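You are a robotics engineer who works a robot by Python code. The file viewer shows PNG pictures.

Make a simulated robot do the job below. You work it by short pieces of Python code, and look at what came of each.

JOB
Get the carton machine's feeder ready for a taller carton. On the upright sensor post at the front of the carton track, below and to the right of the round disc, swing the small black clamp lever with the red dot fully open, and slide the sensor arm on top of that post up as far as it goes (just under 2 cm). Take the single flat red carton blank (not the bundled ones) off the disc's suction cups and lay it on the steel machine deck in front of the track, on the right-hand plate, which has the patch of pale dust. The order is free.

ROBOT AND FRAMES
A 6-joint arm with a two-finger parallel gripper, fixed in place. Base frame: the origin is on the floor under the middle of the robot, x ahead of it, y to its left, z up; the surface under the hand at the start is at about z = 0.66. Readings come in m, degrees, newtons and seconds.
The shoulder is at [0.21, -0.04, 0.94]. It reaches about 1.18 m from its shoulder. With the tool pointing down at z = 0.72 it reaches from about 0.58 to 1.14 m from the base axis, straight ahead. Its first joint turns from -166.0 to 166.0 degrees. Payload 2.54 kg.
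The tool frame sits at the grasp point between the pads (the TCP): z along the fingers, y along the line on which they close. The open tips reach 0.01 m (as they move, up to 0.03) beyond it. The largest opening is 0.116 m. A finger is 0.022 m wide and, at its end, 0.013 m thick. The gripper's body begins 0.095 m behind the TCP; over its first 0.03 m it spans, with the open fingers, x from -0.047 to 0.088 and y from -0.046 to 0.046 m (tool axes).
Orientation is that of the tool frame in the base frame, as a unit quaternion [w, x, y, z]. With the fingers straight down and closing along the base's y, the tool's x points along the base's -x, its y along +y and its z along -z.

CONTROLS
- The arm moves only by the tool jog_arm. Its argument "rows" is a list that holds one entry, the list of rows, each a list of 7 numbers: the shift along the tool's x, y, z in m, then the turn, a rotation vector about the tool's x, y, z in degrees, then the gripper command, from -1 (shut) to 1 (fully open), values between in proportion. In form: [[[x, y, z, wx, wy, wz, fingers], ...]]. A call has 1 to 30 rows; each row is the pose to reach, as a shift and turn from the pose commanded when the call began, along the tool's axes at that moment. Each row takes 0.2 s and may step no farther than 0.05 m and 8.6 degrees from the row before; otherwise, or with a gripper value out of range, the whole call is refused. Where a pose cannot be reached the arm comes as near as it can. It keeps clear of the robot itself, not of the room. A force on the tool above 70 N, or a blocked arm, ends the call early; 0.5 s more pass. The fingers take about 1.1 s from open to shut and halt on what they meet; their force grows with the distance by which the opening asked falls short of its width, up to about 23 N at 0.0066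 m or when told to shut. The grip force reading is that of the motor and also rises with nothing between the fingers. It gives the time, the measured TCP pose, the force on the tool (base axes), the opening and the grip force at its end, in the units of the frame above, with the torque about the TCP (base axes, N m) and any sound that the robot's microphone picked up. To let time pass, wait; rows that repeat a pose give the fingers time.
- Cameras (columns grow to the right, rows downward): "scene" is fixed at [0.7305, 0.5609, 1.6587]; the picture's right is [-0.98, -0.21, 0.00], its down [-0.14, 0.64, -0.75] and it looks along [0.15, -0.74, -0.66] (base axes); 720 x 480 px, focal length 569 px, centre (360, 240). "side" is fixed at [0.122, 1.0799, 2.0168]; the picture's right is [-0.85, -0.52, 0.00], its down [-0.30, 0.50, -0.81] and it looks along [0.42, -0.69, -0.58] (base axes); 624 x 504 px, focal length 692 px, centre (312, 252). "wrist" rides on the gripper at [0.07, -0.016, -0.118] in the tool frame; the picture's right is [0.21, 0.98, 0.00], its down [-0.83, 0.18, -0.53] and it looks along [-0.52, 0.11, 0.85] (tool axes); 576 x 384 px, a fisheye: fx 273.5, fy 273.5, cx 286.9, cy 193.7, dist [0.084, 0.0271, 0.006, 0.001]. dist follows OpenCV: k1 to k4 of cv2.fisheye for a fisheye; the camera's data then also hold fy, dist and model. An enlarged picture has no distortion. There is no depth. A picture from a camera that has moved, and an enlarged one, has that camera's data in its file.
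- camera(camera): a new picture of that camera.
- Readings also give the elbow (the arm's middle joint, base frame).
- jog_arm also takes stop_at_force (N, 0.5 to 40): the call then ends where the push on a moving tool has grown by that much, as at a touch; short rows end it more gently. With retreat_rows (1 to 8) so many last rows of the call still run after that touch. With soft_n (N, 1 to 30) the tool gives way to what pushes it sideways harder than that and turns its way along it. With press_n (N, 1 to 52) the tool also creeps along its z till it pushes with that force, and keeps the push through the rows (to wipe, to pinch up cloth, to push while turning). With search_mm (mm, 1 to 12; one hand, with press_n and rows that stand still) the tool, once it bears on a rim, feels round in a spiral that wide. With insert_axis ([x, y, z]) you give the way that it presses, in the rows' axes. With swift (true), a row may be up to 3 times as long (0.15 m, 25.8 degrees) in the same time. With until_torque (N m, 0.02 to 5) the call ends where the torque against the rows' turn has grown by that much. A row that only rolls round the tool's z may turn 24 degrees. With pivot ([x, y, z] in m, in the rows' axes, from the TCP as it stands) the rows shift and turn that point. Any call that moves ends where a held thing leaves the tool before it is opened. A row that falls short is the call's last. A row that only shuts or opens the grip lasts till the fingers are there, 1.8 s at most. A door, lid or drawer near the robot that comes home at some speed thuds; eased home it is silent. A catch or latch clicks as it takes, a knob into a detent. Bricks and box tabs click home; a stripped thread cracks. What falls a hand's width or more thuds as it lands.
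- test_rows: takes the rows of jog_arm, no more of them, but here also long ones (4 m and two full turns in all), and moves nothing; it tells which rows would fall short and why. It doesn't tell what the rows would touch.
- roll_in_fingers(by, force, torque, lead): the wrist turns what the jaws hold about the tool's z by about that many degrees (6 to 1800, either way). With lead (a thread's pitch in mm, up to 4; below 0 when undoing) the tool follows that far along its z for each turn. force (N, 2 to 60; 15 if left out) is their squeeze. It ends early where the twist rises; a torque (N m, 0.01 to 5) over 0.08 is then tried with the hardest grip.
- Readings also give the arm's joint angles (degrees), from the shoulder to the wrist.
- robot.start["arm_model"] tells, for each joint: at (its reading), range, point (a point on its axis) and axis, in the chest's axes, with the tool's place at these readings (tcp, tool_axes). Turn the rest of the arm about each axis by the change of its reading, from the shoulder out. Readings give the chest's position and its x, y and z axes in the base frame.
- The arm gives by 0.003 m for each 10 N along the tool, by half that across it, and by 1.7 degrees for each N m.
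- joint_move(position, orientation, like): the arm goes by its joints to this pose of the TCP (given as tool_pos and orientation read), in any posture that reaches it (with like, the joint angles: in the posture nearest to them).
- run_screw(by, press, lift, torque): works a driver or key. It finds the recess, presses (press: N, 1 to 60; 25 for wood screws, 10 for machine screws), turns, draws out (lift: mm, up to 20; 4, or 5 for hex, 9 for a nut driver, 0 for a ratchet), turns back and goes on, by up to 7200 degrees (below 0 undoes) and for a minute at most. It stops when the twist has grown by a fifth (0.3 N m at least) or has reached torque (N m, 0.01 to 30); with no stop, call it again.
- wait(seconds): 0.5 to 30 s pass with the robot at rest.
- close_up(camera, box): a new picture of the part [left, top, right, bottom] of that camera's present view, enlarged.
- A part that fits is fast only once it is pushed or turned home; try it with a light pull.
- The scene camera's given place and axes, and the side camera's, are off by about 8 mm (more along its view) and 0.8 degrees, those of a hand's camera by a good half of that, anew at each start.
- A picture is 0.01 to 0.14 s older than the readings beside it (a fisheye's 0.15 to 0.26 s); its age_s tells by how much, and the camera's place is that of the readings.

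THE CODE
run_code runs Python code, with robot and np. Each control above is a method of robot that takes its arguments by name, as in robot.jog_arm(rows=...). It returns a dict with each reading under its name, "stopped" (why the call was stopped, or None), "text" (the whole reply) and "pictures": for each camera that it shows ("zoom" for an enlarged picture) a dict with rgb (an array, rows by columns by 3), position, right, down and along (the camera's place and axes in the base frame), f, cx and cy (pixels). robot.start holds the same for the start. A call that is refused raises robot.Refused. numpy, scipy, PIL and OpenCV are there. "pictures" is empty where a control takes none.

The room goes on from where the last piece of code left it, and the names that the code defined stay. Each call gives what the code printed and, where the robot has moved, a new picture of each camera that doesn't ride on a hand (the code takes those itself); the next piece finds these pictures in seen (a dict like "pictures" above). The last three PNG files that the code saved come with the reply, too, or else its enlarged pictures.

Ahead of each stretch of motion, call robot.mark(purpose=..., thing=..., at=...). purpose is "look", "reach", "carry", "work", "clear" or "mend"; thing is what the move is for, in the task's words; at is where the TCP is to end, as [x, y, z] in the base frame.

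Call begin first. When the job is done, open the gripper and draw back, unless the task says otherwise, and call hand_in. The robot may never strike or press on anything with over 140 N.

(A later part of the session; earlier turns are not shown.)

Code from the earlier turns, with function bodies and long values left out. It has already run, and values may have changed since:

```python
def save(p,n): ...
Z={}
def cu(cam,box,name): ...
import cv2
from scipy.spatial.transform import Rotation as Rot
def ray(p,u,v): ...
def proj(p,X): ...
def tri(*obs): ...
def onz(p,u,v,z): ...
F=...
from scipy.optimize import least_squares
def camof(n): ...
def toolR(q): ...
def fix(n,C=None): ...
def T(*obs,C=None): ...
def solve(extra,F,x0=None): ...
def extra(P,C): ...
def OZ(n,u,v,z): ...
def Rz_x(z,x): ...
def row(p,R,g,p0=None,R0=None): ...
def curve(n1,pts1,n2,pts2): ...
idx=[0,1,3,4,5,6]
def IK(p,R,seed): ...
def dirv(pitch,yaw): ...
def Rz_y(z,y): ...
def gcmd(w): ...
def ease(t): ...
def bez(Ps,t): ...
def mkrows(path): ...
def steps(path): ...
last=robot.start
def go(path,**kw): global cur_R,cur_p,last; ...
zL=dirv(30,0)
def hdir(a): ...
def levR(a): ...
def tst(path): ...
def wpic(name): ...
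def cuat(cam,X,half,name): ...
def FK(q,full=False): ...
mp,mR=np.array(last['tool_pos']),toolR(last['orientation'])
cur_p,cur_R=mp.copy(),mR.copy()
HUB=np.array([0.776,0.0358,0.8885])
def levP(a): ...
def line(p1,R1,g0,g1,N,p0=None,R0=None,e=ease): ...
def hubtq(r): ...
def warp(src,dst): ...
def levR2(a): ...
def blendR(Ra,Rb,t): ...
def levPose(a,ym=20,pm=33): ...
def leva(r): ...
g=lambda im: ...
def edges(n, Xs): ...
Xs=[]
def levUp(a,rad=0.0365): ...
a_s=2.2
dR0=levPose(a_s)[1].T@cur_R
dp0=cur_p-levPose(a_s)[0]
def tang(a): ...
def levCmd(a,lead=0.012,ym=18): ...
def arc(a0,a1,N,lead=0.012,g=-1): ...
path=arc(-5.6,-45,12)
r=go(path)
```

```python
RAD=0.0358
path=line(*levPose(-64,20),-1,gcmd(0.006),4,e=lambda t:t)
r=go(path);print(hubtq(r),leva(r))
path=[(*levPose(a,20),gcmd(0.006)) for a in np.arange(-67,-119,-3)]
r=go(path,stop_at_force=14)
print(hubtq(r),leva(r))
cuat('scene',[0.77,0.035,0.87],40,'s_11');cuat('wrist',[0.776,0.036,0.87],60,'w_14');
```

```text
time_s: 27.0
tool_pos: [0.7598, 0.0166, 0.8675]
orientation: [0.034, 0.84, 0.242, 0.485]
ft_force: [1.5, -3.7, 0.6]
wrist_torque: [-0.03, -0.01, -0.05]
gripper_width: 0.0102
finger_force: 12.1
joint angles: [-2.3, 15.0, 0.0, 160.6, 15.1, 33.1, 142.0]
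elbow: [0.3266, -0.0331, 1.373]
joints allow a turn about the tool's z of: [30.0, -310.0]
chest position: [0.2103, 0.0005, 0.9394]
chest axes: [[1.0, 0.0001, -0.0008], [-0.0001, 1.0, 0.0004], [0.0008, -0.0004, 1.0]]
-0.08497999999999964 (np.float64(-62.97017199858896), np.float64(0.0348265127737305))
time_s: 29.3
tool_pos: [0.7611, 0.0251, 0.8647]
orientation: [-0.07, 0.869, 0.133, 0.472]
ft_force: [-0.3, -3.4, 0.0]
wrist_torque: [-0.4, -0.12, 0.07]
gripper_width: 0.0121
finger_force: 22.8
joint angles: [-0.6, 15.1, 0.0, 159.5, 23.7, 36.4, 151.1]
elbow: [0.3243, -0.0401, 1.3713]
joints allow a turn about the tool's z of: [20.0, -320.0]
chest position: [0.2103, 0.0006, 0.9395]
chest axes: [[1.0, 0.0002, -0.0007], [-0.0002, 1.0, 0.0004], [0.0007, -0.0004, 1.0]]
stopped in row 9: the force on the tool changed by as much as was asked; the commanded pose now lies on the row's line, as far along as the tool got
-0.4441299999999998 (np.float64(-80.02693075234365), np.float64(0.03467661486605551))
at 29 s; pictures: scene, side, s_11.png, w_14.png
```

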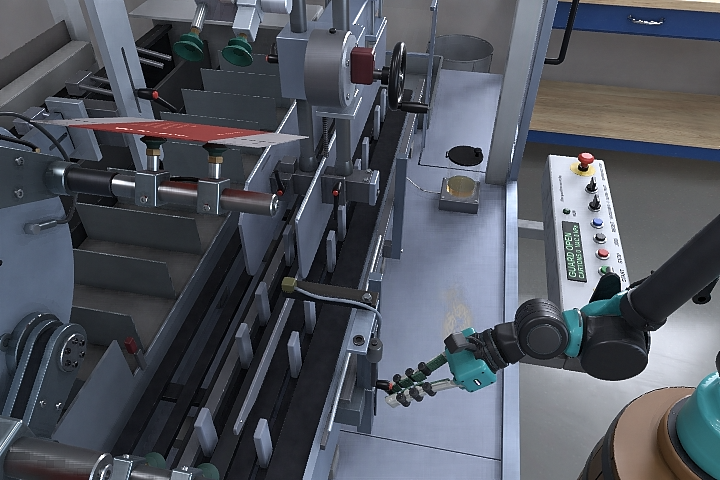

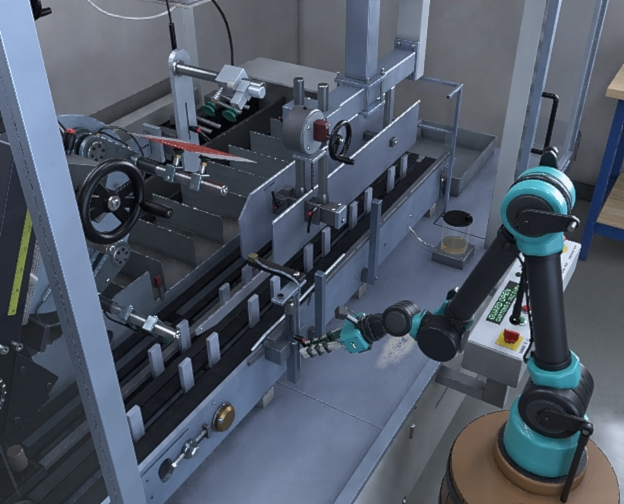

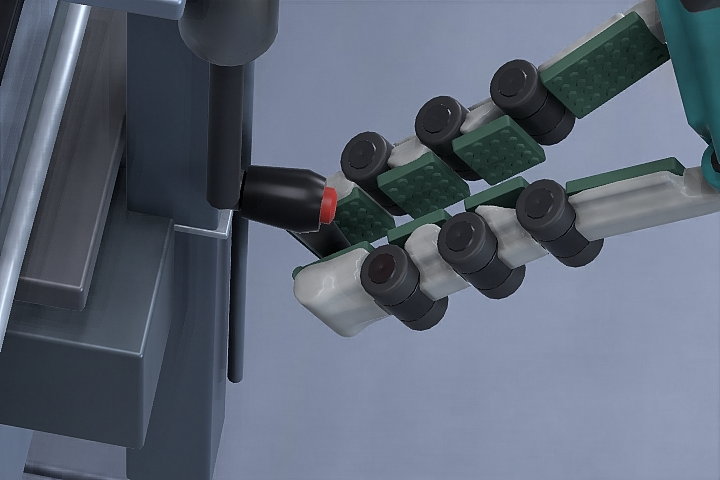

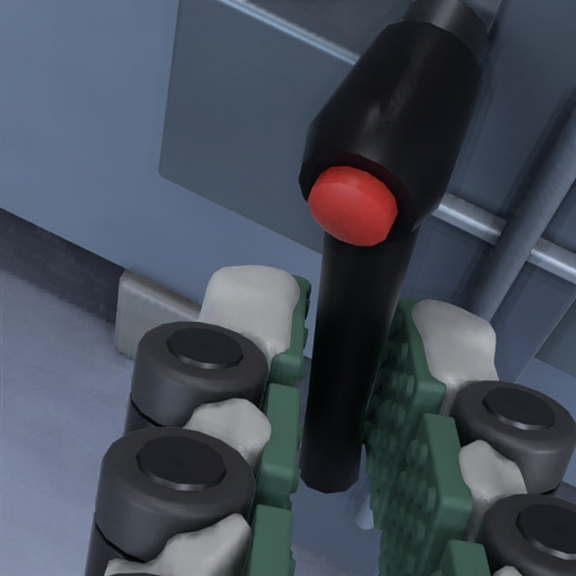

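```python
cu('scene',[270,0,450,150],'s_hw');cu('side',[270,70,400,190],'d_hw');
F.update({
'reddot':[('s_lev',392,330),('d_lev',304,299),('w_lev',282,219),('w_1',313,134),('w_3',364,105),('w_14',353,206),('w_13',311,160),('w_10',293,185)],
'levtip':[('s_lev',456,132),('d_lev',412,204),('w_lev',170,172),('w_1',227,404)],
'barTL':[('s_arm',623,148),('d_arm',510,228),('w_arm2',160,152),('w_2',213,494)],
'barTR':[('s_arm',605,223),('d_arm',461,270),('w_arm2',331,187),('w_2',317,372)],
'barBL':[('d_arm',510,250),('w_2',158,468)],
'stripT':[('s_arm',579,203),('d_arm',440,249),('w_arm2',356,252),('w_2',383,368)],
'plateTL':[('s_arm',622,195),('d_arm',511,270),('w_arm2',142,122),('w_2',106,440)],
'plateBL':[('d_arm',511,288),('w_2',66,422)],
'lt1':[('s_1',405,283),('d_1',338,286),('w_1',168,357)],
'lt2':[('s_1',411,223),('d_1',363,254)],
})
def extra2(P,C):
    r=extra(P,C)
    a=mR.T@(P['lt1']-mp);b=mR.T@(P['lt2']-mp)
    r+=[(a[0]+b[0])/2/.001,((a[1]+b[1])/2+0.014)/.001]
    r+=[(P['barTL'][2]-P['barTR'][2])/.001]
    return r
C2,P,s=solve(extra2,F)
print(C2,s.cost)
for k in ('reddot','levtip','barTL','barTR','barBL','stripT','plateTL','plateBL','lt1','fintip','bolt','sensor','bltip','blred_a','blred_b','blred_c','shaftend'): print(k,P[k],[np.round(proj(fix(n,C2),P[k])-[u,v],1) for n,u,v in F[k]])
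```

```text
s_hw (480, 720, 3) {'position': array([0.7305, 0.5609, 1.6587]), 'right': array([-0.9786, -0.2057,  0.    ]), 'down': array([-0.1352,  0.6431, -0.7538]), 'along': array([ 0.155 , -0.7377, -0.6571]), 'f': 1819.5, 'cx': 360.0, 'cy': 768.0, 'age_s': 0.079}
d_hw (504, 624, 3) {'position': array([0.122 , 1.0799, 2.0168]), 'right': array([-0.8545, -0.5194,  0.    ]), 'down': array([-0.3025,  0.4976, -0.8129]), 'along': array([ 0.4223, -0.6947, -0.5824]), 'f': 2907.9, 'cx': 215.4, 'cy': 764.4, 'age_s': 0.096}
{'scene': array([ 0.0034, -0.0062, -0.0092, -0.4564,  0.5168, -0.0426]), 'side': array([0.0007, 0.0016, 0.0051, 0.5055, 0.0288, 0.0946]), 'wrist': array([-0.0032, -0.0023, -0.0099,  0.5497, -0.0329, -0.0824])} 37.683531028488744
reddot [0.7781 0.0347 0.8882] [array([-3.7,  0.2]), array([0.1, 0.9]), array([2.1, 0.7]), array([-1.2, -2.9]), array([-11.5,  11.1]), array([-1. ,  4.4]), array([ 3.5, -4.2]), array([ 4.1, -0.9])]
levtip [ 0.7719 -0.0139  0.891 ] [array([-0.4,  0.1]), array([-1.4, -1.3]), array([-1.5, -2. ]), array([ 0.4, -0.7])]
barTL [ 0.8143 -0.0321  1.0296] [array([-1.3, -0.6]), array([-0.8, -1.2]), array([-0.2, -0.6]), array([ 0.2, -0.3])]
barTR [ 0.8137 -0.0061  1.0297] [array([ 0.8, -1.2]), array([4.6, 1.5]), array([0.8, 0.7]), array([-0.6,  0.3])]
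barBL [ 0.814  -0.0323  1.021 ] [array([ 0.9, -0.7]), array([ 0. , -0.1])]
stripT [ 0.8202 -0.0029  1.0383] [array([-0.1,  1.2]), array([ 1.5, -1.2]), array([-6.1, -1. ]), array([ 1.9, -1.8])]
plateTL [ 0.8136 -0.0324  1.0123] [array([ 0.7, -2. ]), array([1.1, 2.3]), array([2.4, 1.5]), array([-1.5,  1.5])]
plateBL [ 0.8141 -0.0327  1.006 ] [array([ 0.5, -0.4]), array([ 0. , -0.1])]
lt1 [0.7337 0.0072 0.8959] [array([0.4, 0.1]), array([-2.1,  2.8]), array([0.1, 0.2])]
fintip [ 0.8387 -0.1191  1.1651] [array([-0.3, -0.3]), array([-0.1,  1. ]), array([ 0.1, -0.1])]
bolt [ 0.8294 -0.017   1.0351] [array([0.1, 0.3]), array([-0.5, -0.9]), array([-0.1, -0.1])]
sensor [ 0.9494 -0.0106  1.0488] [array([-0.1,  0.3]), array([ 0.8, -0.5]), array([-0. ,  0.1])]
bltip [0.8913 0.031  1.3326] [array([ 0. , -0.5]), array([-0.2,  0.9])]
blred_a [0.9322 0.1845 1.4144] [array([-0.1,  0.6]), array([ 0.4, -1.6])]
blred_b [0.9309 0.0361 1.336 ] [array([ 0. , -0.3]), array([-0.1,  0.5])]
blred_c [1.0602 0.1857 1.4147] [array([-0.,  0.]), array([ 0., -0.])]
shaftend [0.8968 0.1353 1.3139] [array([ 0.1, -0.3]), array([-0.7,  1.4])]
at 29 s; pictures: s_hw.png, d_hw.png
```

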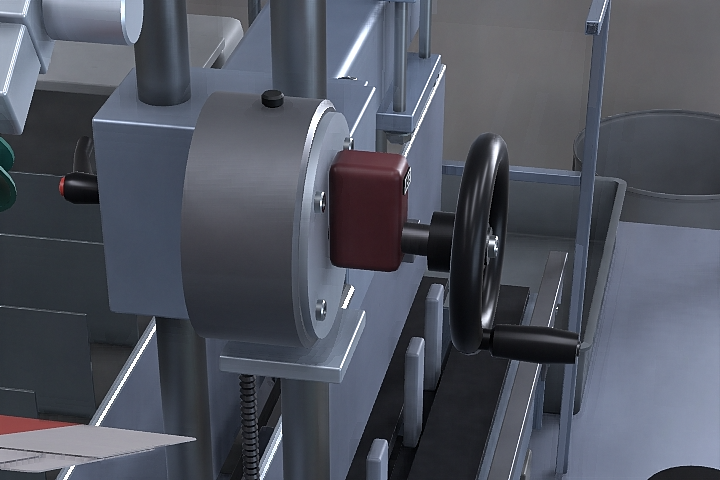

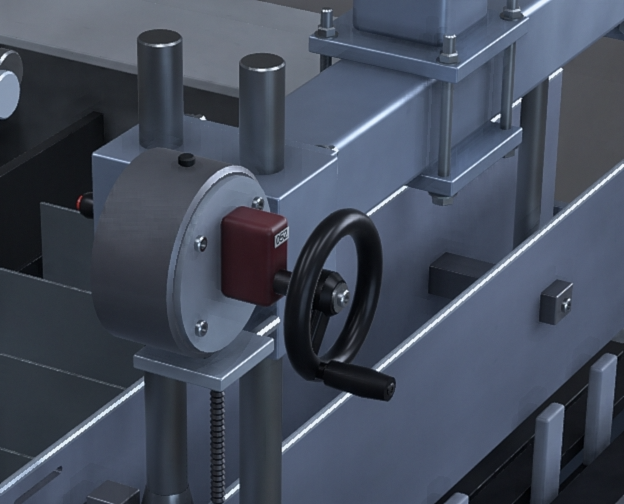

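```python
CORR=C2
print('hw hub',*T(('s_hw',494,246),('d_hw',343,296)))
print('hw handle end',*T(('s_hw',578,348),('d_hw',391,388)))
print('gear top',*T(('s_hw',273,96),('d_hw',186,158)))
print('post3 top',*T(('s_deck',129,123),('d_deck',289,20)))
print('frame post',*T(('s_deck',482,222),('d_deck',503,107)))
OB={'post':[[.80,.845],[.006,.056],[.66,1.01]],'knob':[[.792,.821],[.035,.064],[.90,1.035]],
'plate':[[.813,.845],[-.034,.073],[1.004,1.02]],'nut':[[.823,.837],[-.024,-.01],[.985,1.006]],'bar':[[.813,.965],[-.033,-.002],[1.02,1.039]],'cable':[[.805,.96],[-.002,.017],[1.035,1.052]],
'lever':[[.768,.81],[.02,.044],[.835,.897]],'post2':[[.822,.851],[-.15,-.122],[.72,.959]],'post3':[[.822,.851],[-.462,-.434],[.72,1.06]],
'track':[[.845,1.3],[-1.2,.8],[.66,.915]],'lugs':[[.90,1.0],[-1.2,.8],[.66,.975]],'guide':[[.94,1.06],[-1.0,-.05],[.9,1.12]],'block':[[.86,1.06],[-.35,-.235],[.98,1.08]],
'wheel':[[.765,1.06],[-.33,-.15],[1.17,1.42]],'panel':[[.32,.48],[-.87,-.25],[.68,.86]],'jar':[[.645,.76],[-.84,-.72],[.66,.87]],
'shaft':[[.894,1.2],[.12,.16],[1.298,1.33]],'cups':[[.945,1.055],[.09,.165],[1.295,1.372]],'deck':[[.55,.9],[-1.2,.8],[.5,.662]],'lip':[[.545,.578],[-1.2,.8],[.6,.685]],'frame':[[.53,.66],[-.98,-.87],[.66,2]]}
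def boxpts(xs,ys,zs,n=4):
    return np.array([[x,y,z] for x in np.linspace(*xs,n) for y in np.linspace(*ys,n) for z in np.linspace(*zs,n)])
def tipext(w): return float(np.interp(w,[0,0.03,0.06,0.09,0.116],[0.028,0.03,0.028,0.021,0.01]))
def handpts(g):
    w=max((g+1)/2*0.116,0.002);e=tipext(w);P_=[]
    for s_ in (-1,1):
        P_.append(boxpts([-.011,.011],[s_*w/2,s_*(w/2+.013)],[e-.02,e]))
        P_.append(boxpts([-.013,.013],[s_*w/2,s_*(w/2+.021)],[e-.075,e-.018],5))
    P_.append(boxpts([-.047,.047],[-.046,.046],[-.17,-.095],5));P_.append(boxpts([.05,.10],[-.04,.01],[-.145,-.10]))
    return np.vstack(P_)
def bd(Pp,b):
    b=np.array(b);d=np.maximum(np.maximum(b[:,0]-Pp,Pp-b[:,1]),0);return np.linalg.norm(d,axis=1)
def clear(path,q=None,extra_pts=None,skip=(),show=True):
    q=np.array(last['joint angles']) if q is None else q
    for i,(p,R,g_) in enumerate(path):
        q=IK(p,R,q);_,_,J=FK(q,True)
        Pp=handpts(g_)
        if extra_pts is not None: Pp=np.vstack([Pp,extra_pts])
        Pp=Pp@R.T+p
        sp=[(J[3],.055),(J[4],.045),((J[3]+J[2])/2,.06),(J[2],.09)]+[(J[1]+(J[2]-J[1])*t,.05) for t in (.2,.4,.6,.8)]
        ds={k:min(bd(Pp,b).min(),min(bd(c[None],b)[0]-r_ for c,r_ in sp)) for k,b in OB.items() if k not in skip}
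        o=sorted(ds,key=ds.get)[:3]
        if show: print(i+1,np.round(p,3),np.round(q[idx],0),[(k,round(float(ds[k]),3)) for k in o])
    return q
def jpath(Ps,Rend,N,gfun,qs=None,R0=None,e=ease,rfun=None,qe=None):
    """TCP on a Bezier curve; wrist joints run straight from start to end"""
    qs=IK(Ps[0],cur_R if R0 is None else R0,last['joint angles']) if qs is None else qs
    qe=IK(Ps[-1],Rend,qs) if qe is None else qe;out=[];q=qs.copy()
    for i in range(1,N+1):
        s_=e(i/N);p=bez(Ps,s_);u=s_ if rfun is None else rfun(s_);wq=qs[4:]+(qe[4:]-qs[4:])*u
        x=least_squares(lambda x:(FK(np.r_[x[0],x[1],0,x[2],wq])[0]-p)*1000,q[[0,1,3]]).x
        q=np.r_[x[0],x[1],0,x[2],wq];out.append((p,FK(q)[1],gfun(s_)))
    out[-1]=(np.array(Ps[-1],float),Rend,out[-1][2]);return out
zA=dirv(5,45);RA=Rz_y(zA,[0,0,1])
tipA=np.array([0.892,-0.0175,1.0247]);pA=tipA-0.03*zA;preA=pA-0.05*zA
print(RA,pA,IK(pA,RA,[10,20,0,140,85,55,10]))
z0=cur_R[:,2]
gO=gcmd(0.024)
p1=[(cur_p,cur_R,gO)]+[(cur_p-z0*d_,cur_R,gO) for d_ in (0.006,0.018)]
s0=p1[-1][0]
p2=jpath([s0,s0-0.07*z0,[0.70,-0.06,1.02],preA-0.08*zA,preA],RA,24,lambda s_:gcmd(0.024+0.012*s_),R0=cur_R,qe=IK(preA,RA,[10,20,0,140,85,55,10]),e=lambda t:0.35*t+0.65*ease(t))
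path=p1+p2
print(steps(path),tst(path));q=clear(path);clear(line(pA,RA,gcmd(.036),gcmd(.03),4,preA,RA),q);
```

```text
hw hub [ 0.8189 -0.2053  1.3022] [0.0006 0.0006]
hw handle end [ 0.7753 -0.1827  1.2679] [0.0003 0.0003]
gear top [ 0.9198 -0.2052  1.3613] [0.0001 0.0001]
post3 top [ 0.8369 -0.451   1.0074] [0.0001 0.0001]
frame post [ 0.5702 -0.8729  0.6759] [0.0021 0.0021]
[[-0.7071  0.0616  0.7044]
 [ 0.7071  0.0616  0.7044]
 [ 0.      0.9962 -0.0872]] [ 0.8709 -0.0386  1.0273] [ 19.1761  21.7682   0.     140.513   84.4482  64.2716   2.4151]
(np.float64(0.017051043973066313), np.float64(6.342594136796629)) every row is in reach
1 [0.761 0.025 0.865] [ -1.  15. 159.  23.  36. 152.] [('lever', 0.0), ('post', 0.002), ('knob', 0.036)]
2 [0.756 0.024 0.868] [ -1.  14. 159.  24.  36. 151.] [('lever', 0.0), ('post', 0.007), ('knob', 0.036)]
3 [0.747 0.021 0.875] [ -0.  12. 158.  24.  37. 151.] [('lever', 0.0), ('post', 0.016), ('knob', 0.038)]
4 [0.743 0.019 0.877] [  0.  11. 157.  25.  37. 148.] [('lever', 0.0), ('post', 0.02), ('knob', 0.038)]
5 [0.738 0.017 0.882] [  1.  10. 156.  27.  38. 144.] [('lever', 0.004), ('post', 0.024), ('knob', 0.038)]
6 [0.733 0.014 0.887] [  2.   8. 155.  28.  39. 140.] [('lever', 0.006), ('post', 0.029), ('knob', 0.039)]
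7 [0.727 0.01  0.895] [  3.   6. 153.  31.  40. 135.] [('lever', 0.012), ('post', 0.035), ('knob', 0.041)]
8 [0.722 0.005 0.904] [  5.   4. 150.  33.  41. 129.] [('lever', 0.018), ('post', 0.04), ('knob', 0.046)]
9 [ 0.718 -0.001  0.914] [  6.   1. 148.  36.  43. 122.] [('lever', 0.027), ('post', 0.044), ('knob', 0.052)]
10 [ 0.716 -0.009  0.926] [  8.  -1. 145.  38.  44. 116.] [('lever', 0.037), ('post', 0.049), ('knob', 0.058)]
11 [ 0.714 -0.017  0.939] [ 11.  -3. 142.  41.  46. 108.] [('lever', 0.047), ('post', 0.053), ('knob', 0.064)]
12 [ 0.715 -0.027  0.952] [ 13.  -4. 140.  45.  48. 100.] [('post', 0.056), ('lever', 0.056), ('knob', 0.068)]
13 [ 0.718 -0.037  0.965] [ 15.  -5. 138.  48.  49.  93.] [('post', 0.059), ('plate', 0.064), ('lever', 0.066)]
14 [ 0.722 -0.047  0.978] [ 17.  -5. 136.  51.  51.  84.] [('plate', 0.054), ('post', 0.062), ('bar', 0.062)]
15 [ 0.729 -0.058  0.989] [ 20.  -4. 135.  54.  53.  76.] [('plate', 0.047), ('bar', 0.052), ('nut', 0.06)]
16 [ 0.737 -0.067  1.   ] [ 21.  -3. 134.  58.  55.  68.] [('plate', 0.044), ('bar', 0.046), ('nut', 0.059)]
17 [ 0.747 -0.076  1.009] [ 23.  -1. 134.  61.  57.  60.] [('plate', 0.042), ('bar', 0.043), ('nut', 0.058)]
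18 [ 0.757 -0.083  1.017] [ 24.   1. 135.  64.  58.  52.] [('plate', 0.041), ('bar', 0.041), ('nut', 0.058)]
19 [ 0.768 -0.088  1.023] [ 25.   3. 135.  67.  60.  44.] [('bar', 0.039), ('plate', 0.04), ('nut', 0.056)]
20 [ 0.779 -0.091  1.027] [ 26.   5. 136.  70.  62.  37.] [('plate', 0.036), ('bar', 0.038), ('nut', 0.05)]
21 [ 0.79  -0.093  1.03 ] [ 26.   8. 137.  73.  63.  30.] [('plate', 0.032), ('bar', 0.034), ('nut', 0.046)]
22 [ 0.801 -0.092  1.032] [ 26.  10. 138.  76.  65.  24.] [('plate', 0.029), ('bar', 0.032), ('nut', 0.041)]
23 [ 0.811 -0.09   1.033] [ 26.  13. 138.  78.  66.  18.] [('plate', 0.027), ('bar', 0.03), ('nut', 0.037)]
24 [ 0.819 -0.086  1.033] [ 26.  15. 139.  80.  67.  13.] [('plate', 0.024), ('bar', 0.026), ('nut', 0.034)]
25 [ 0.826 -0.082  1.033] [ 25.  17. 140.  82.  68.   8.] [('plate', 0.02), ('bar', 0.022), ('nut', 0.03)]
26 [ 0.832 -0.078  1.032] [ 25.  18. 141.  84.  69.   5.] [('plate', 0.016), ('bar', 0.018), ('nut', 0.027)]
27 [ 0.836 -0.074  1.032] [ 24.  19. 141.  85.  69.   2.] [('plate', 0.013), ('bar', 0.014), ('nut', 0.025)]
1 [ 0.841 -0.068  1.031] [ 24.  20. 141.  85.  69.   2.] [('bar', 0.009), ('plate', 0.011), ('nut', 0.023)]
2 [ 0.853 -0.056  1.029] [ 22.  21. 141.  85.  67.   2.] [('bar', 0.004), ('plate', 0.009), ('nut', 0.021)]
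3 [ 0.865 -0.044  1.028] [ 20.  21. 141.  84.  65.   2.] [('bar', 0.002), ('plate', 0.009), ('cable', 0.012)]
4 [ 0.871 -0.039  1.027] [ 19.  22. 141.  84.  64.   2.] [('bar', 0.001), ('cable', 0.006), ('plate', 0.009)]
at 29 s; pictures: scene, side
```

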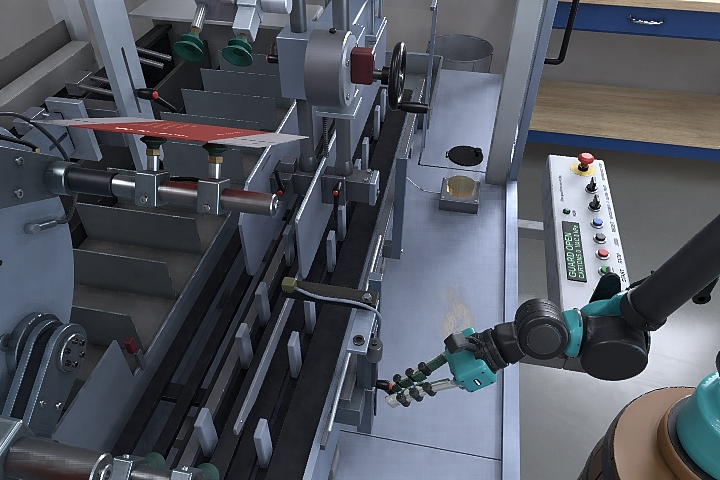

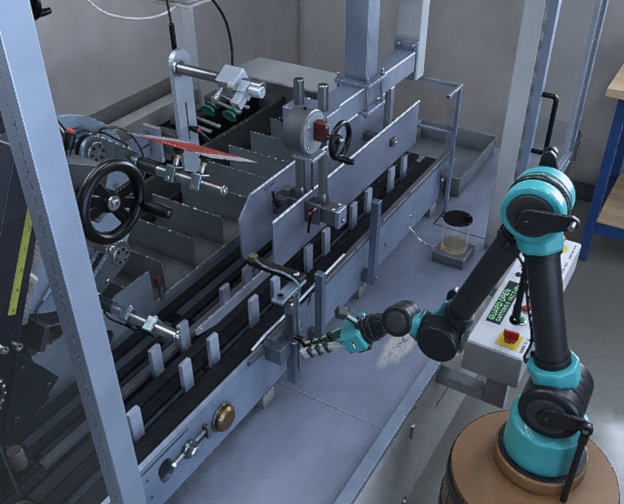

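```python
p1=[(cur_p,cur_R,gO)]+[(cur_p-z0*d_,cur_R,gO) for d_ in (0.008,0.024)]
robot.mark(purpose='clear',thing='small black clamp lever with the red dot',at=[float(x) for x in p1[-1][0]])
s0=p1[-1][0]
p2=jpath([s0,s0-0.06*z0,[0.70,-0.06,1.02],preA-0.08*zA,preA],RA,22,lambda s_:gcmd(0.024+0.012*s_),R0=cur_R,qe=IK(preA,RA,[10,20,0,140,85,55,10]),e=lambda t:0.25*t+0.75*ease(t))
print(steps(p1+p2))
r=go(p1)
if r['stopped'] is None:
    robot.mark(purpose='reach',thing='sensor arm',at=[float(x) for x in pA])
    r=go(p2)
    cuat('scene',[0.86,-0.04,1.025],50,'s_12');cuat('side',[0.82,0.0,0.94],65,'d_12');cuat('wrist',[0.865,-0.04,1.025],65,'w_15');
```

```text
(np.float64(0.01923081152072591), np.float64(7.1539003966326185))
time_s: 30.8
tool_pos: [0.7413, 0.0198, 0.8784]
orientation: [-0.074, 0.869, 0.131, 0.471]
ft_force: [0.3, 0.3, -0.4]
wrist_torque: [0.02, 0.02, -0.01]
gripper_width: 0.0239
finger_force: 0.0
joint angles: [0.4, 10.7, 0.0, 157.3, 25.4, 37.0, 149.5]
elbow: [0.2941, -0.0409, 1.3783]
joints allow a turn about the tool's z of: [20.0, -320.0]
chest position: [0.2103, 0.0006, 0.9394]
chest axes: [[1.0, 0.0, -0.0007], [0.0, 1.0, 0.0002], [0.0007, -0.0002, 1.0]]
time_s: 36.0
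tool_pos: [0.8364, -0.0758, 1.0303]
orientation: [0.256, 0.283, 0.679, 0.628]
ft_force: [-0.3, -0.7, -0.3]
wrist_torque: [0.0, 0.0, 0.0]
gripper_width: 0.0362
finger_force: 0.1
joint angles: [24.7, 19.8, 0.0, 141.1, 85.1, 69.9, 2.1]
elbow: [0.3454, -0.1019, 1.3588]
joints allow a turn about the tool's z of: [170.0, -170.0]
chest position: [0.2104, 0.0001, 0.9394]
chest axes: [[1.0, 0.0, -0.0008], [0.0, 1.0, 0.0007], [0.0008, -0.0007, 1.0]]
at 36 s; pictures: scene, side, s_12.png, d_12.png, w_15.png
```

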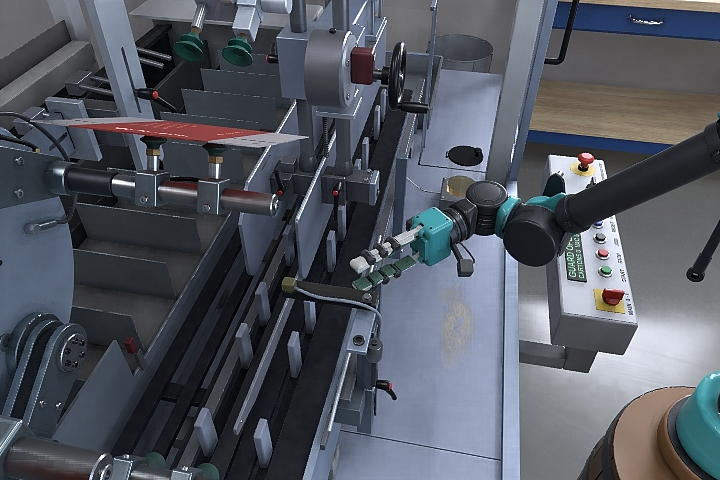

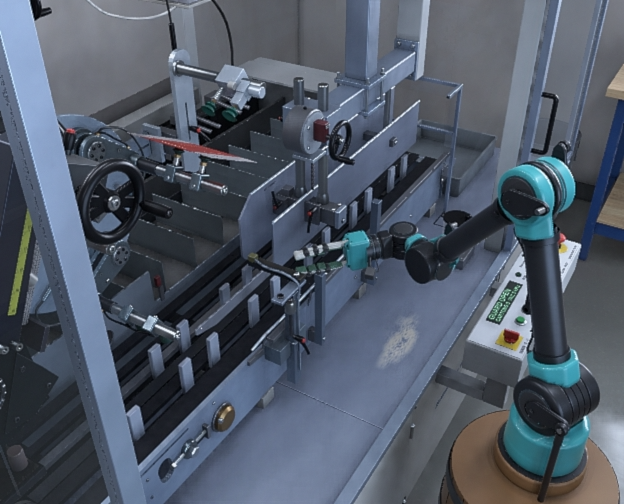

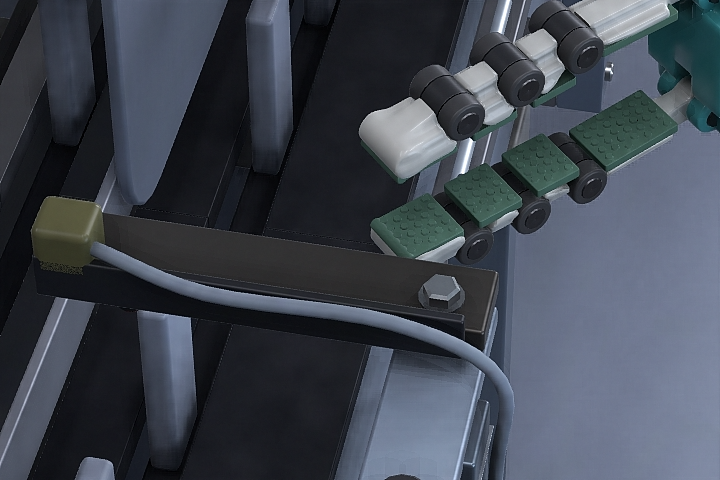

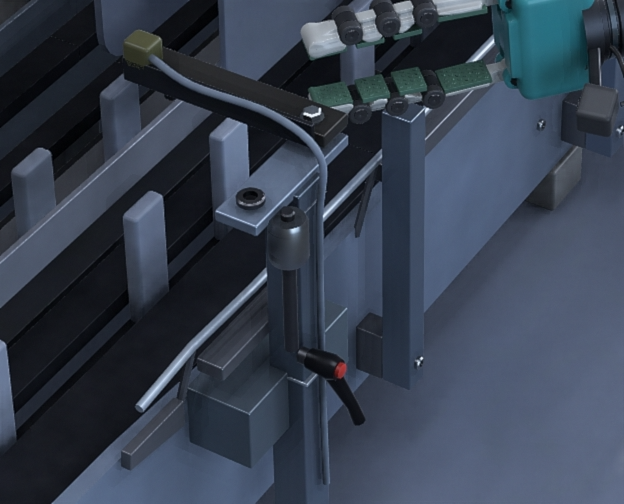

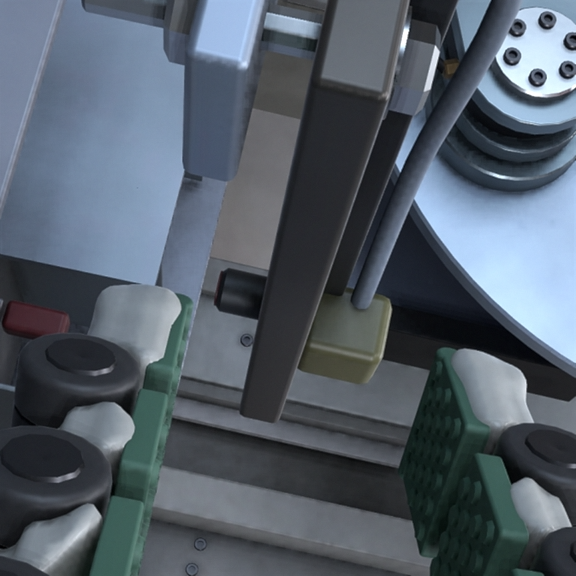

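```python
mp2,mR2=np.array(last['tool_pos']),toolR(last['orientation'])
X,e=T(('s_12',372,221),('d_12',307,88));print('low tip right',X,e,mR2.T@(X-mp2))
for nm,X in (('barTL',P['barTL']),('barBL',P['barBL']),('far top',[0.96,-0.032,1.0296]),('far bot',[0.96,-0.032,1.021]),('lowtipL',mp2+mR2@[.011,-.018,.03]),('uptipL',mp2+mR2@[.011,.018,.03])): print(nm,proj(fix('w_15'),X))
cu('scene',[350,360,425,420],'s_13');cu('side',[275,315,335,375],'d_13');
```

```text
low tip right [ 0.8619 -0.0619  1.0123] [0.0004 0.0004] [-0.0084 -0.0156  0.0292]
barTL [384.801   91.7449]
barBL [314.3012  75.1153]
far top [276.1705 423.2379]
far bot [241.5291 415.3391]
lowtipL [190.2015 285.051 ]
uptipL [430.0108 334.5566]
s_13 (480, 720, 3) {'position': array([0.7305, 0.5609, 1.6587]), 'right': array([-0.9786, -0.2057,  0.    ]), 'down': array([-0.1352,  0.6431, -0.7538]), 'along': array([ 0.155 , -0.7377, -0.6571]), 'f': 4548.8, 'cx': 140.0, 'cy': -960.0, 'age_s': 0.07}
d_13 (504, 624, 3) {'position': array([0.122 , 1.0799, 2.0168]), 'right': array([-0.8545, -0.5194,  0.    ]), 'down': array([-0.3025,  0.4976, -0.8129]), 'along': array([ 0.4223, -0.6947, -0.5824]), 'f': 5815.9, 'cx': 370.8, 'cy': -529.2, 'age_s': 0.087}
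at 36 s; pictures: s_13.png, d_13.png
```

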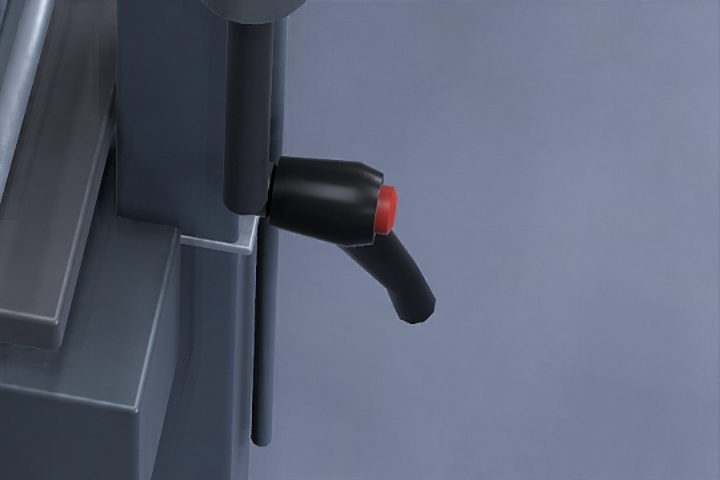

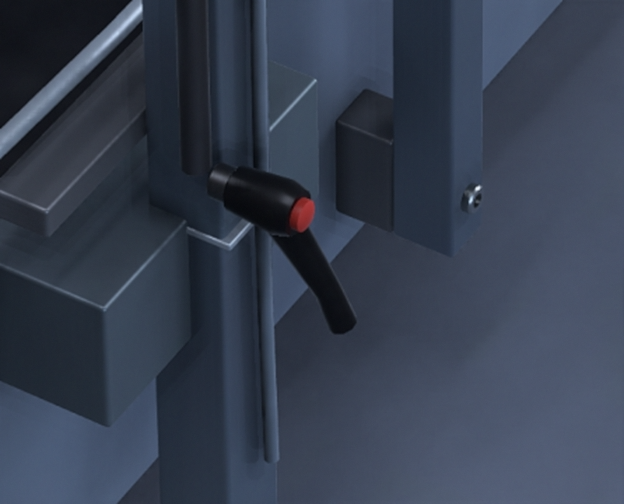

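```python
def levang(obs):
    c=np.array([P['levtip'][0],P['reddot'][1],P['reddot'][2]]);rr=np.linalg.norm(P['levtip']-c)
    f=lambda a:np.concatenate([proj(fix(n),c+rr*hdir(a[0]))-[u,v] for n,u,v in obs]);s=least_squares(f,[-40.]);return s.x,s.fun
print(levang([('s_lev',456,132),('d_lev',412,204)]),levang([('s_13',417,309),('d_13',344,324)]))
pA=pA+[0,0,0.001]
path=line(pA,RA,gcmd(.036),gcmd(.024),7)+[(pA,RA,-1)]
r=go(path)
cuat('scene',[0.87,-0.02,1.025],50,'s_14');cuat('wrist',[0.875,-0.03,1.025],65,'w_16');
```

```text
(array([3.015]), array([-0.4317,  0.6931, -1.3547, -0.7436])) (array([-78.1573]), array([-1.4464, -2.0722, -2.2381,  1.7268]))
time_s: 38.7
tool_pos: [0.8717, -0.0403, 1.0274]
orientation: [0.26, 0.279, 0.675, 0.631]
ft_force: [-0.2, -0.5, -1.9]
wrist_torque: [0.1, -0.38, -0.11]
gripper_width: 0.0113
finger_force: 22.7
joint angles: [19.5, 22.4, 0.0, 141.0, 85.8, 64.7, 1.8]
elbow: [0.3699, -0.0939, 1.3538]
joints allow a turn about the tool's z of: [170.0, -170.0]
chest position: [0.2106, 0.0002, 0.9394]
chest axes: [[1.0, 0.0, -0.0011], [0.0, 1.0, 0.0007], [0.0011, -0.0007, 1.0]]
at 39 s; pictures: scene, side, s_14.png, w_16.png
```

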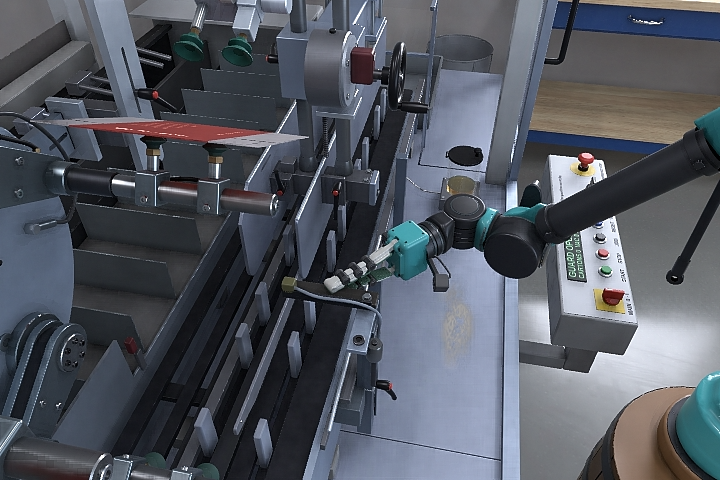

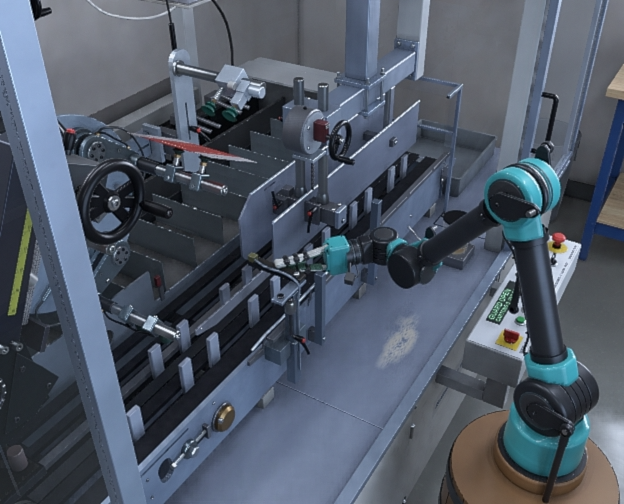

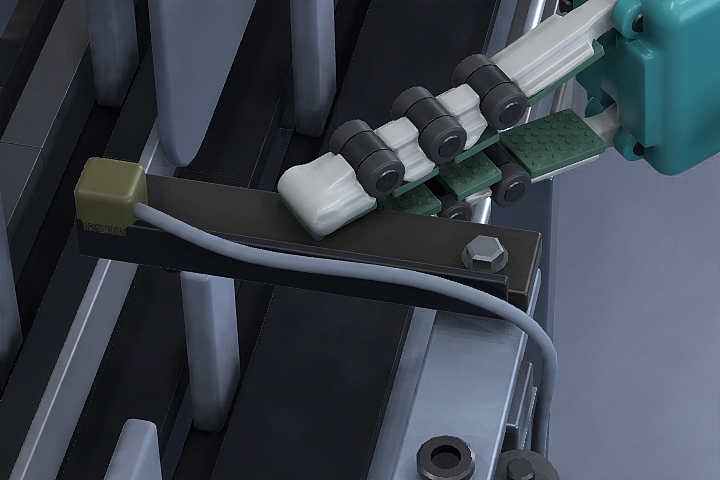

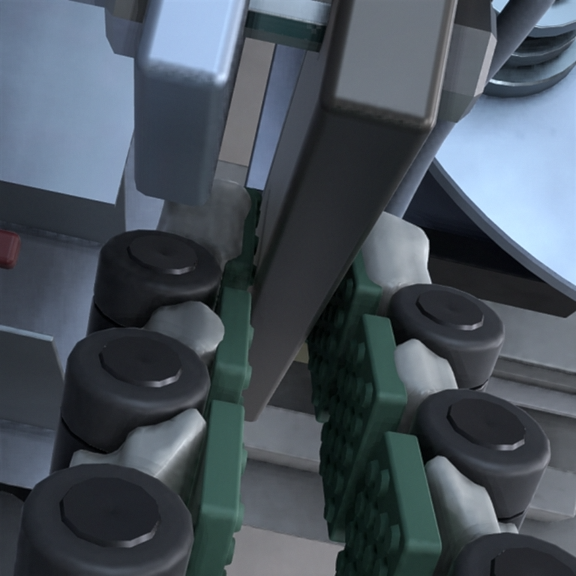

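```python
pg=np.array(last['tool_pos'])
path=[(cur_p+[0,0,dz],cur_R,-1) for dz in np.cumsum([0.002]*8+[0.0015]*10)]
robot.mark(purpose='work',thing='sensor arm',at=[float(x) for x in pg+[0,0,0.019]])
r=go(path,stop_at_force=28)
print('rise',np.array(r['tool_pos'])-pg)
cu('scene',[275,268,395,348],'s_arm2');cu('side',[240,245,320,310],'d_arm2');
```

```text
time_s: 42.1
tool_pos: [0.8727, -0.0396, 1.0447]
orientation: [0.263, 0.277, 0.675, 0.631]
ft_force: [0.1, -1.0, -7.1]
wrist_torque: [0.17, -0.36, 0.03]
gripper_width: 0.0106
finger_force: 22.9
joint angles: [19.5, 20.4, 0.0, 138.3, 85.8, 64.6, 1.6]
elbow: [0.3563, -0.0897, 1.3573]
joints allow a turn about the tool's z of: [170.0, -170.0]
chest position: [0.2106, 0.0002, 0.9394]
chest axes: [[1.0, 0.0, -0.0011], [0.0, 1.0, 0.0007], [0.0011, -0.0007, 1.0]]
stopped in row 14: the force on the tool changed by as much as was asked; the commanded pose now lies on the row's line, as far along as the tool got
rise [0.001  0.0007 0.0173]
s_arm2 (480, 720, 3) {'position': array([0.7305, 0.5609, 1.6587]), 'right': array([-0.9786, -0.2057,  0.    ]), 'down': array([-0.1352,  0.6431, -0.7538]), 'along': array([ 0.155 , -0.7377, -0.6571]), 'f': 3411.6, 'cx': 510.0, 'cy': -168.0, 'age_s': 0.078}
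d_arm2 (504, 624, 3) {'position': array([0.122 , 1.0799, 2.0168]), 'right': array([-0.8545, -0.5194,  0.    ]), 'down': array([-0.3025,  0.4976, -0.8129]), 'along': array([ 0.4223, -0.6947, -0.5824]), 'f': 5368.5, 'cx': 560.1, 'cy': 54.3, 'age_s': 0.095}
at 42 s; pictures: scene, side, s_arm2.png, d_arm2.png
```

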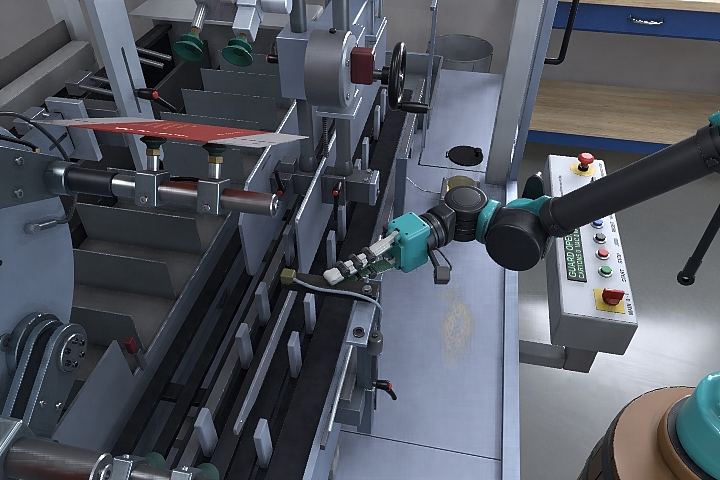

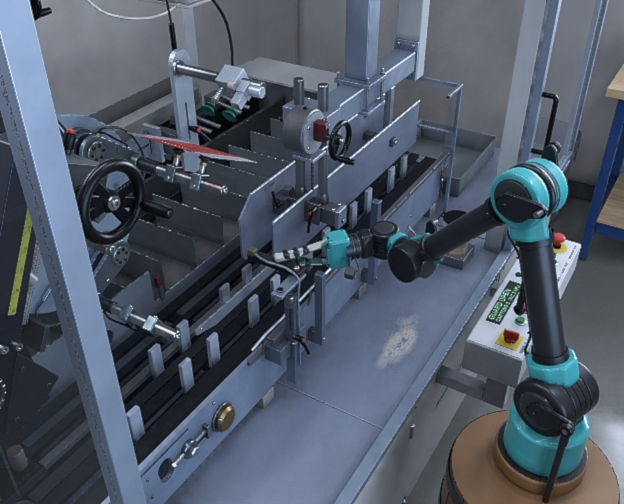

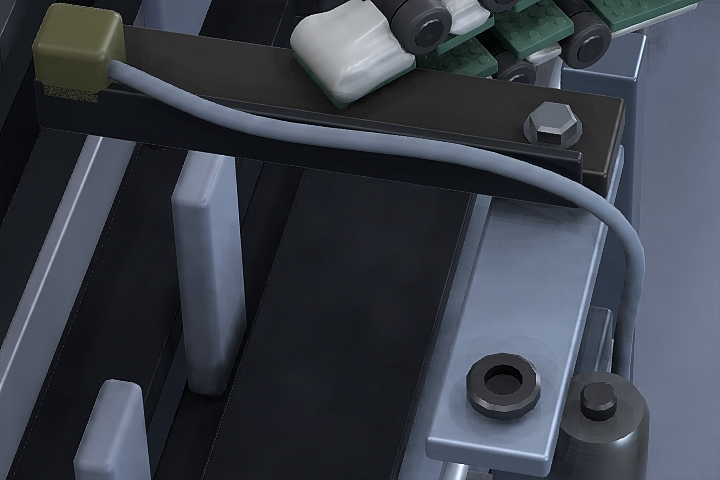

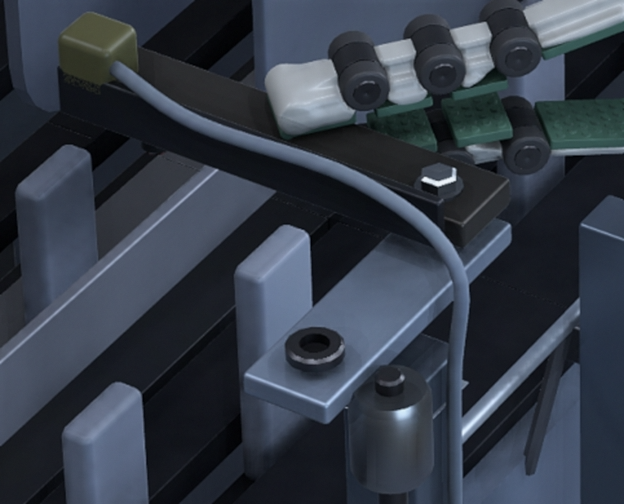

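```python
def rise(n0,n1,uv,X,h=35):
    a=cv2.cvtColor(np.asarray(Z[n0]['rgb']).astype('uint8'),cv2.COLOR_RGB2GRAY);b=cv2.cvtColor(np.asarray(Z[n1]['rgb']).astype('uint8'),cv2.COLOR_RGB2GRAY)
    u,v=uv;m=cv2.matchTemplate(b,a[v-h:v+h,u-h:u+h],cv2.TM_CCOEFF_NORMED);j,i=np.unravel_index(m.argmax(),m.shape)
    dj=0.5*(m[j-1,i]-m[j+1,i])/(m[j-1,i]-2*m[j,i]+m[j+1,i]);dv=j+dj+h-v
    f=lambda dz:proj(fix(n1),X+[0,0,dz[0]])[1]-proj(fix(n0),X)[1]-dv
    return least_squares(f,[0.01]).x[0],m.max()
print(rise('s_arm','s_arm2',(504,432),P['ring']),rise('s_arm','s_arm2',(552,175),P['bolt'],28),rise('d_arm','d_arm2',(317,398),P['ring']))
cu('scene',[215,110,315,165],'s_b3');cu('side',[190,135,265,180],'d_b3');cu('side',[120,120,200,165],'d_b4');
```

```text
(np.float64(0.017938824163996243), np.float32(0.9457598)) (np.float64(0.017937181044255898), np.float32(0.93297756)) (np.float64(0.01797595662920561), np.float32(0.9879028))
s_b3 (480, 720, 3) {'position': array([0.7305, 0.5609, 1.6587]), 'right': array([-0.9786, -0.2057,  0.    ]), 'down': array([-0.1352,  0.6431, -0.7538]), 'along': array([ 0.155 , -0.7377, -0.6571]), 'f': 4093.9, 'cx': 1044.0, 'cy': 978.0, 'age_s': 0.078}
d_b3 (504, 624, 3) {'position': array([0.122 , 1.0799, 2.0168]), 'right': array([-0.8545, -0.5194,  0.    ]), 'down': array([-0.3025,  0.4976, -0.8129]), 'along': array([ 0.4223, -0.6947, -0.5824]), 'f': 5760.5, 'cx': 1015.0, 'cy': 1038.2, 'age_s': 0.095}
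d_b4 (504, 624, 3) {'position': array([0.122 , 1.0799, 2.0168]), 'right': array([-0.8545, -0.5194,  0.    ]), 'down': array([-0.3025,  0.4976, -0.8129]), 'along': array([ 0.4223, -0.6947, -0.5824]), 'f': 5400.4, 'cx': 1497.6, 'cy': 1106.1, 'age_s': 0.095}
at 42 s; pictures: s_b3.png, d_b3.png, d_b4.png
```

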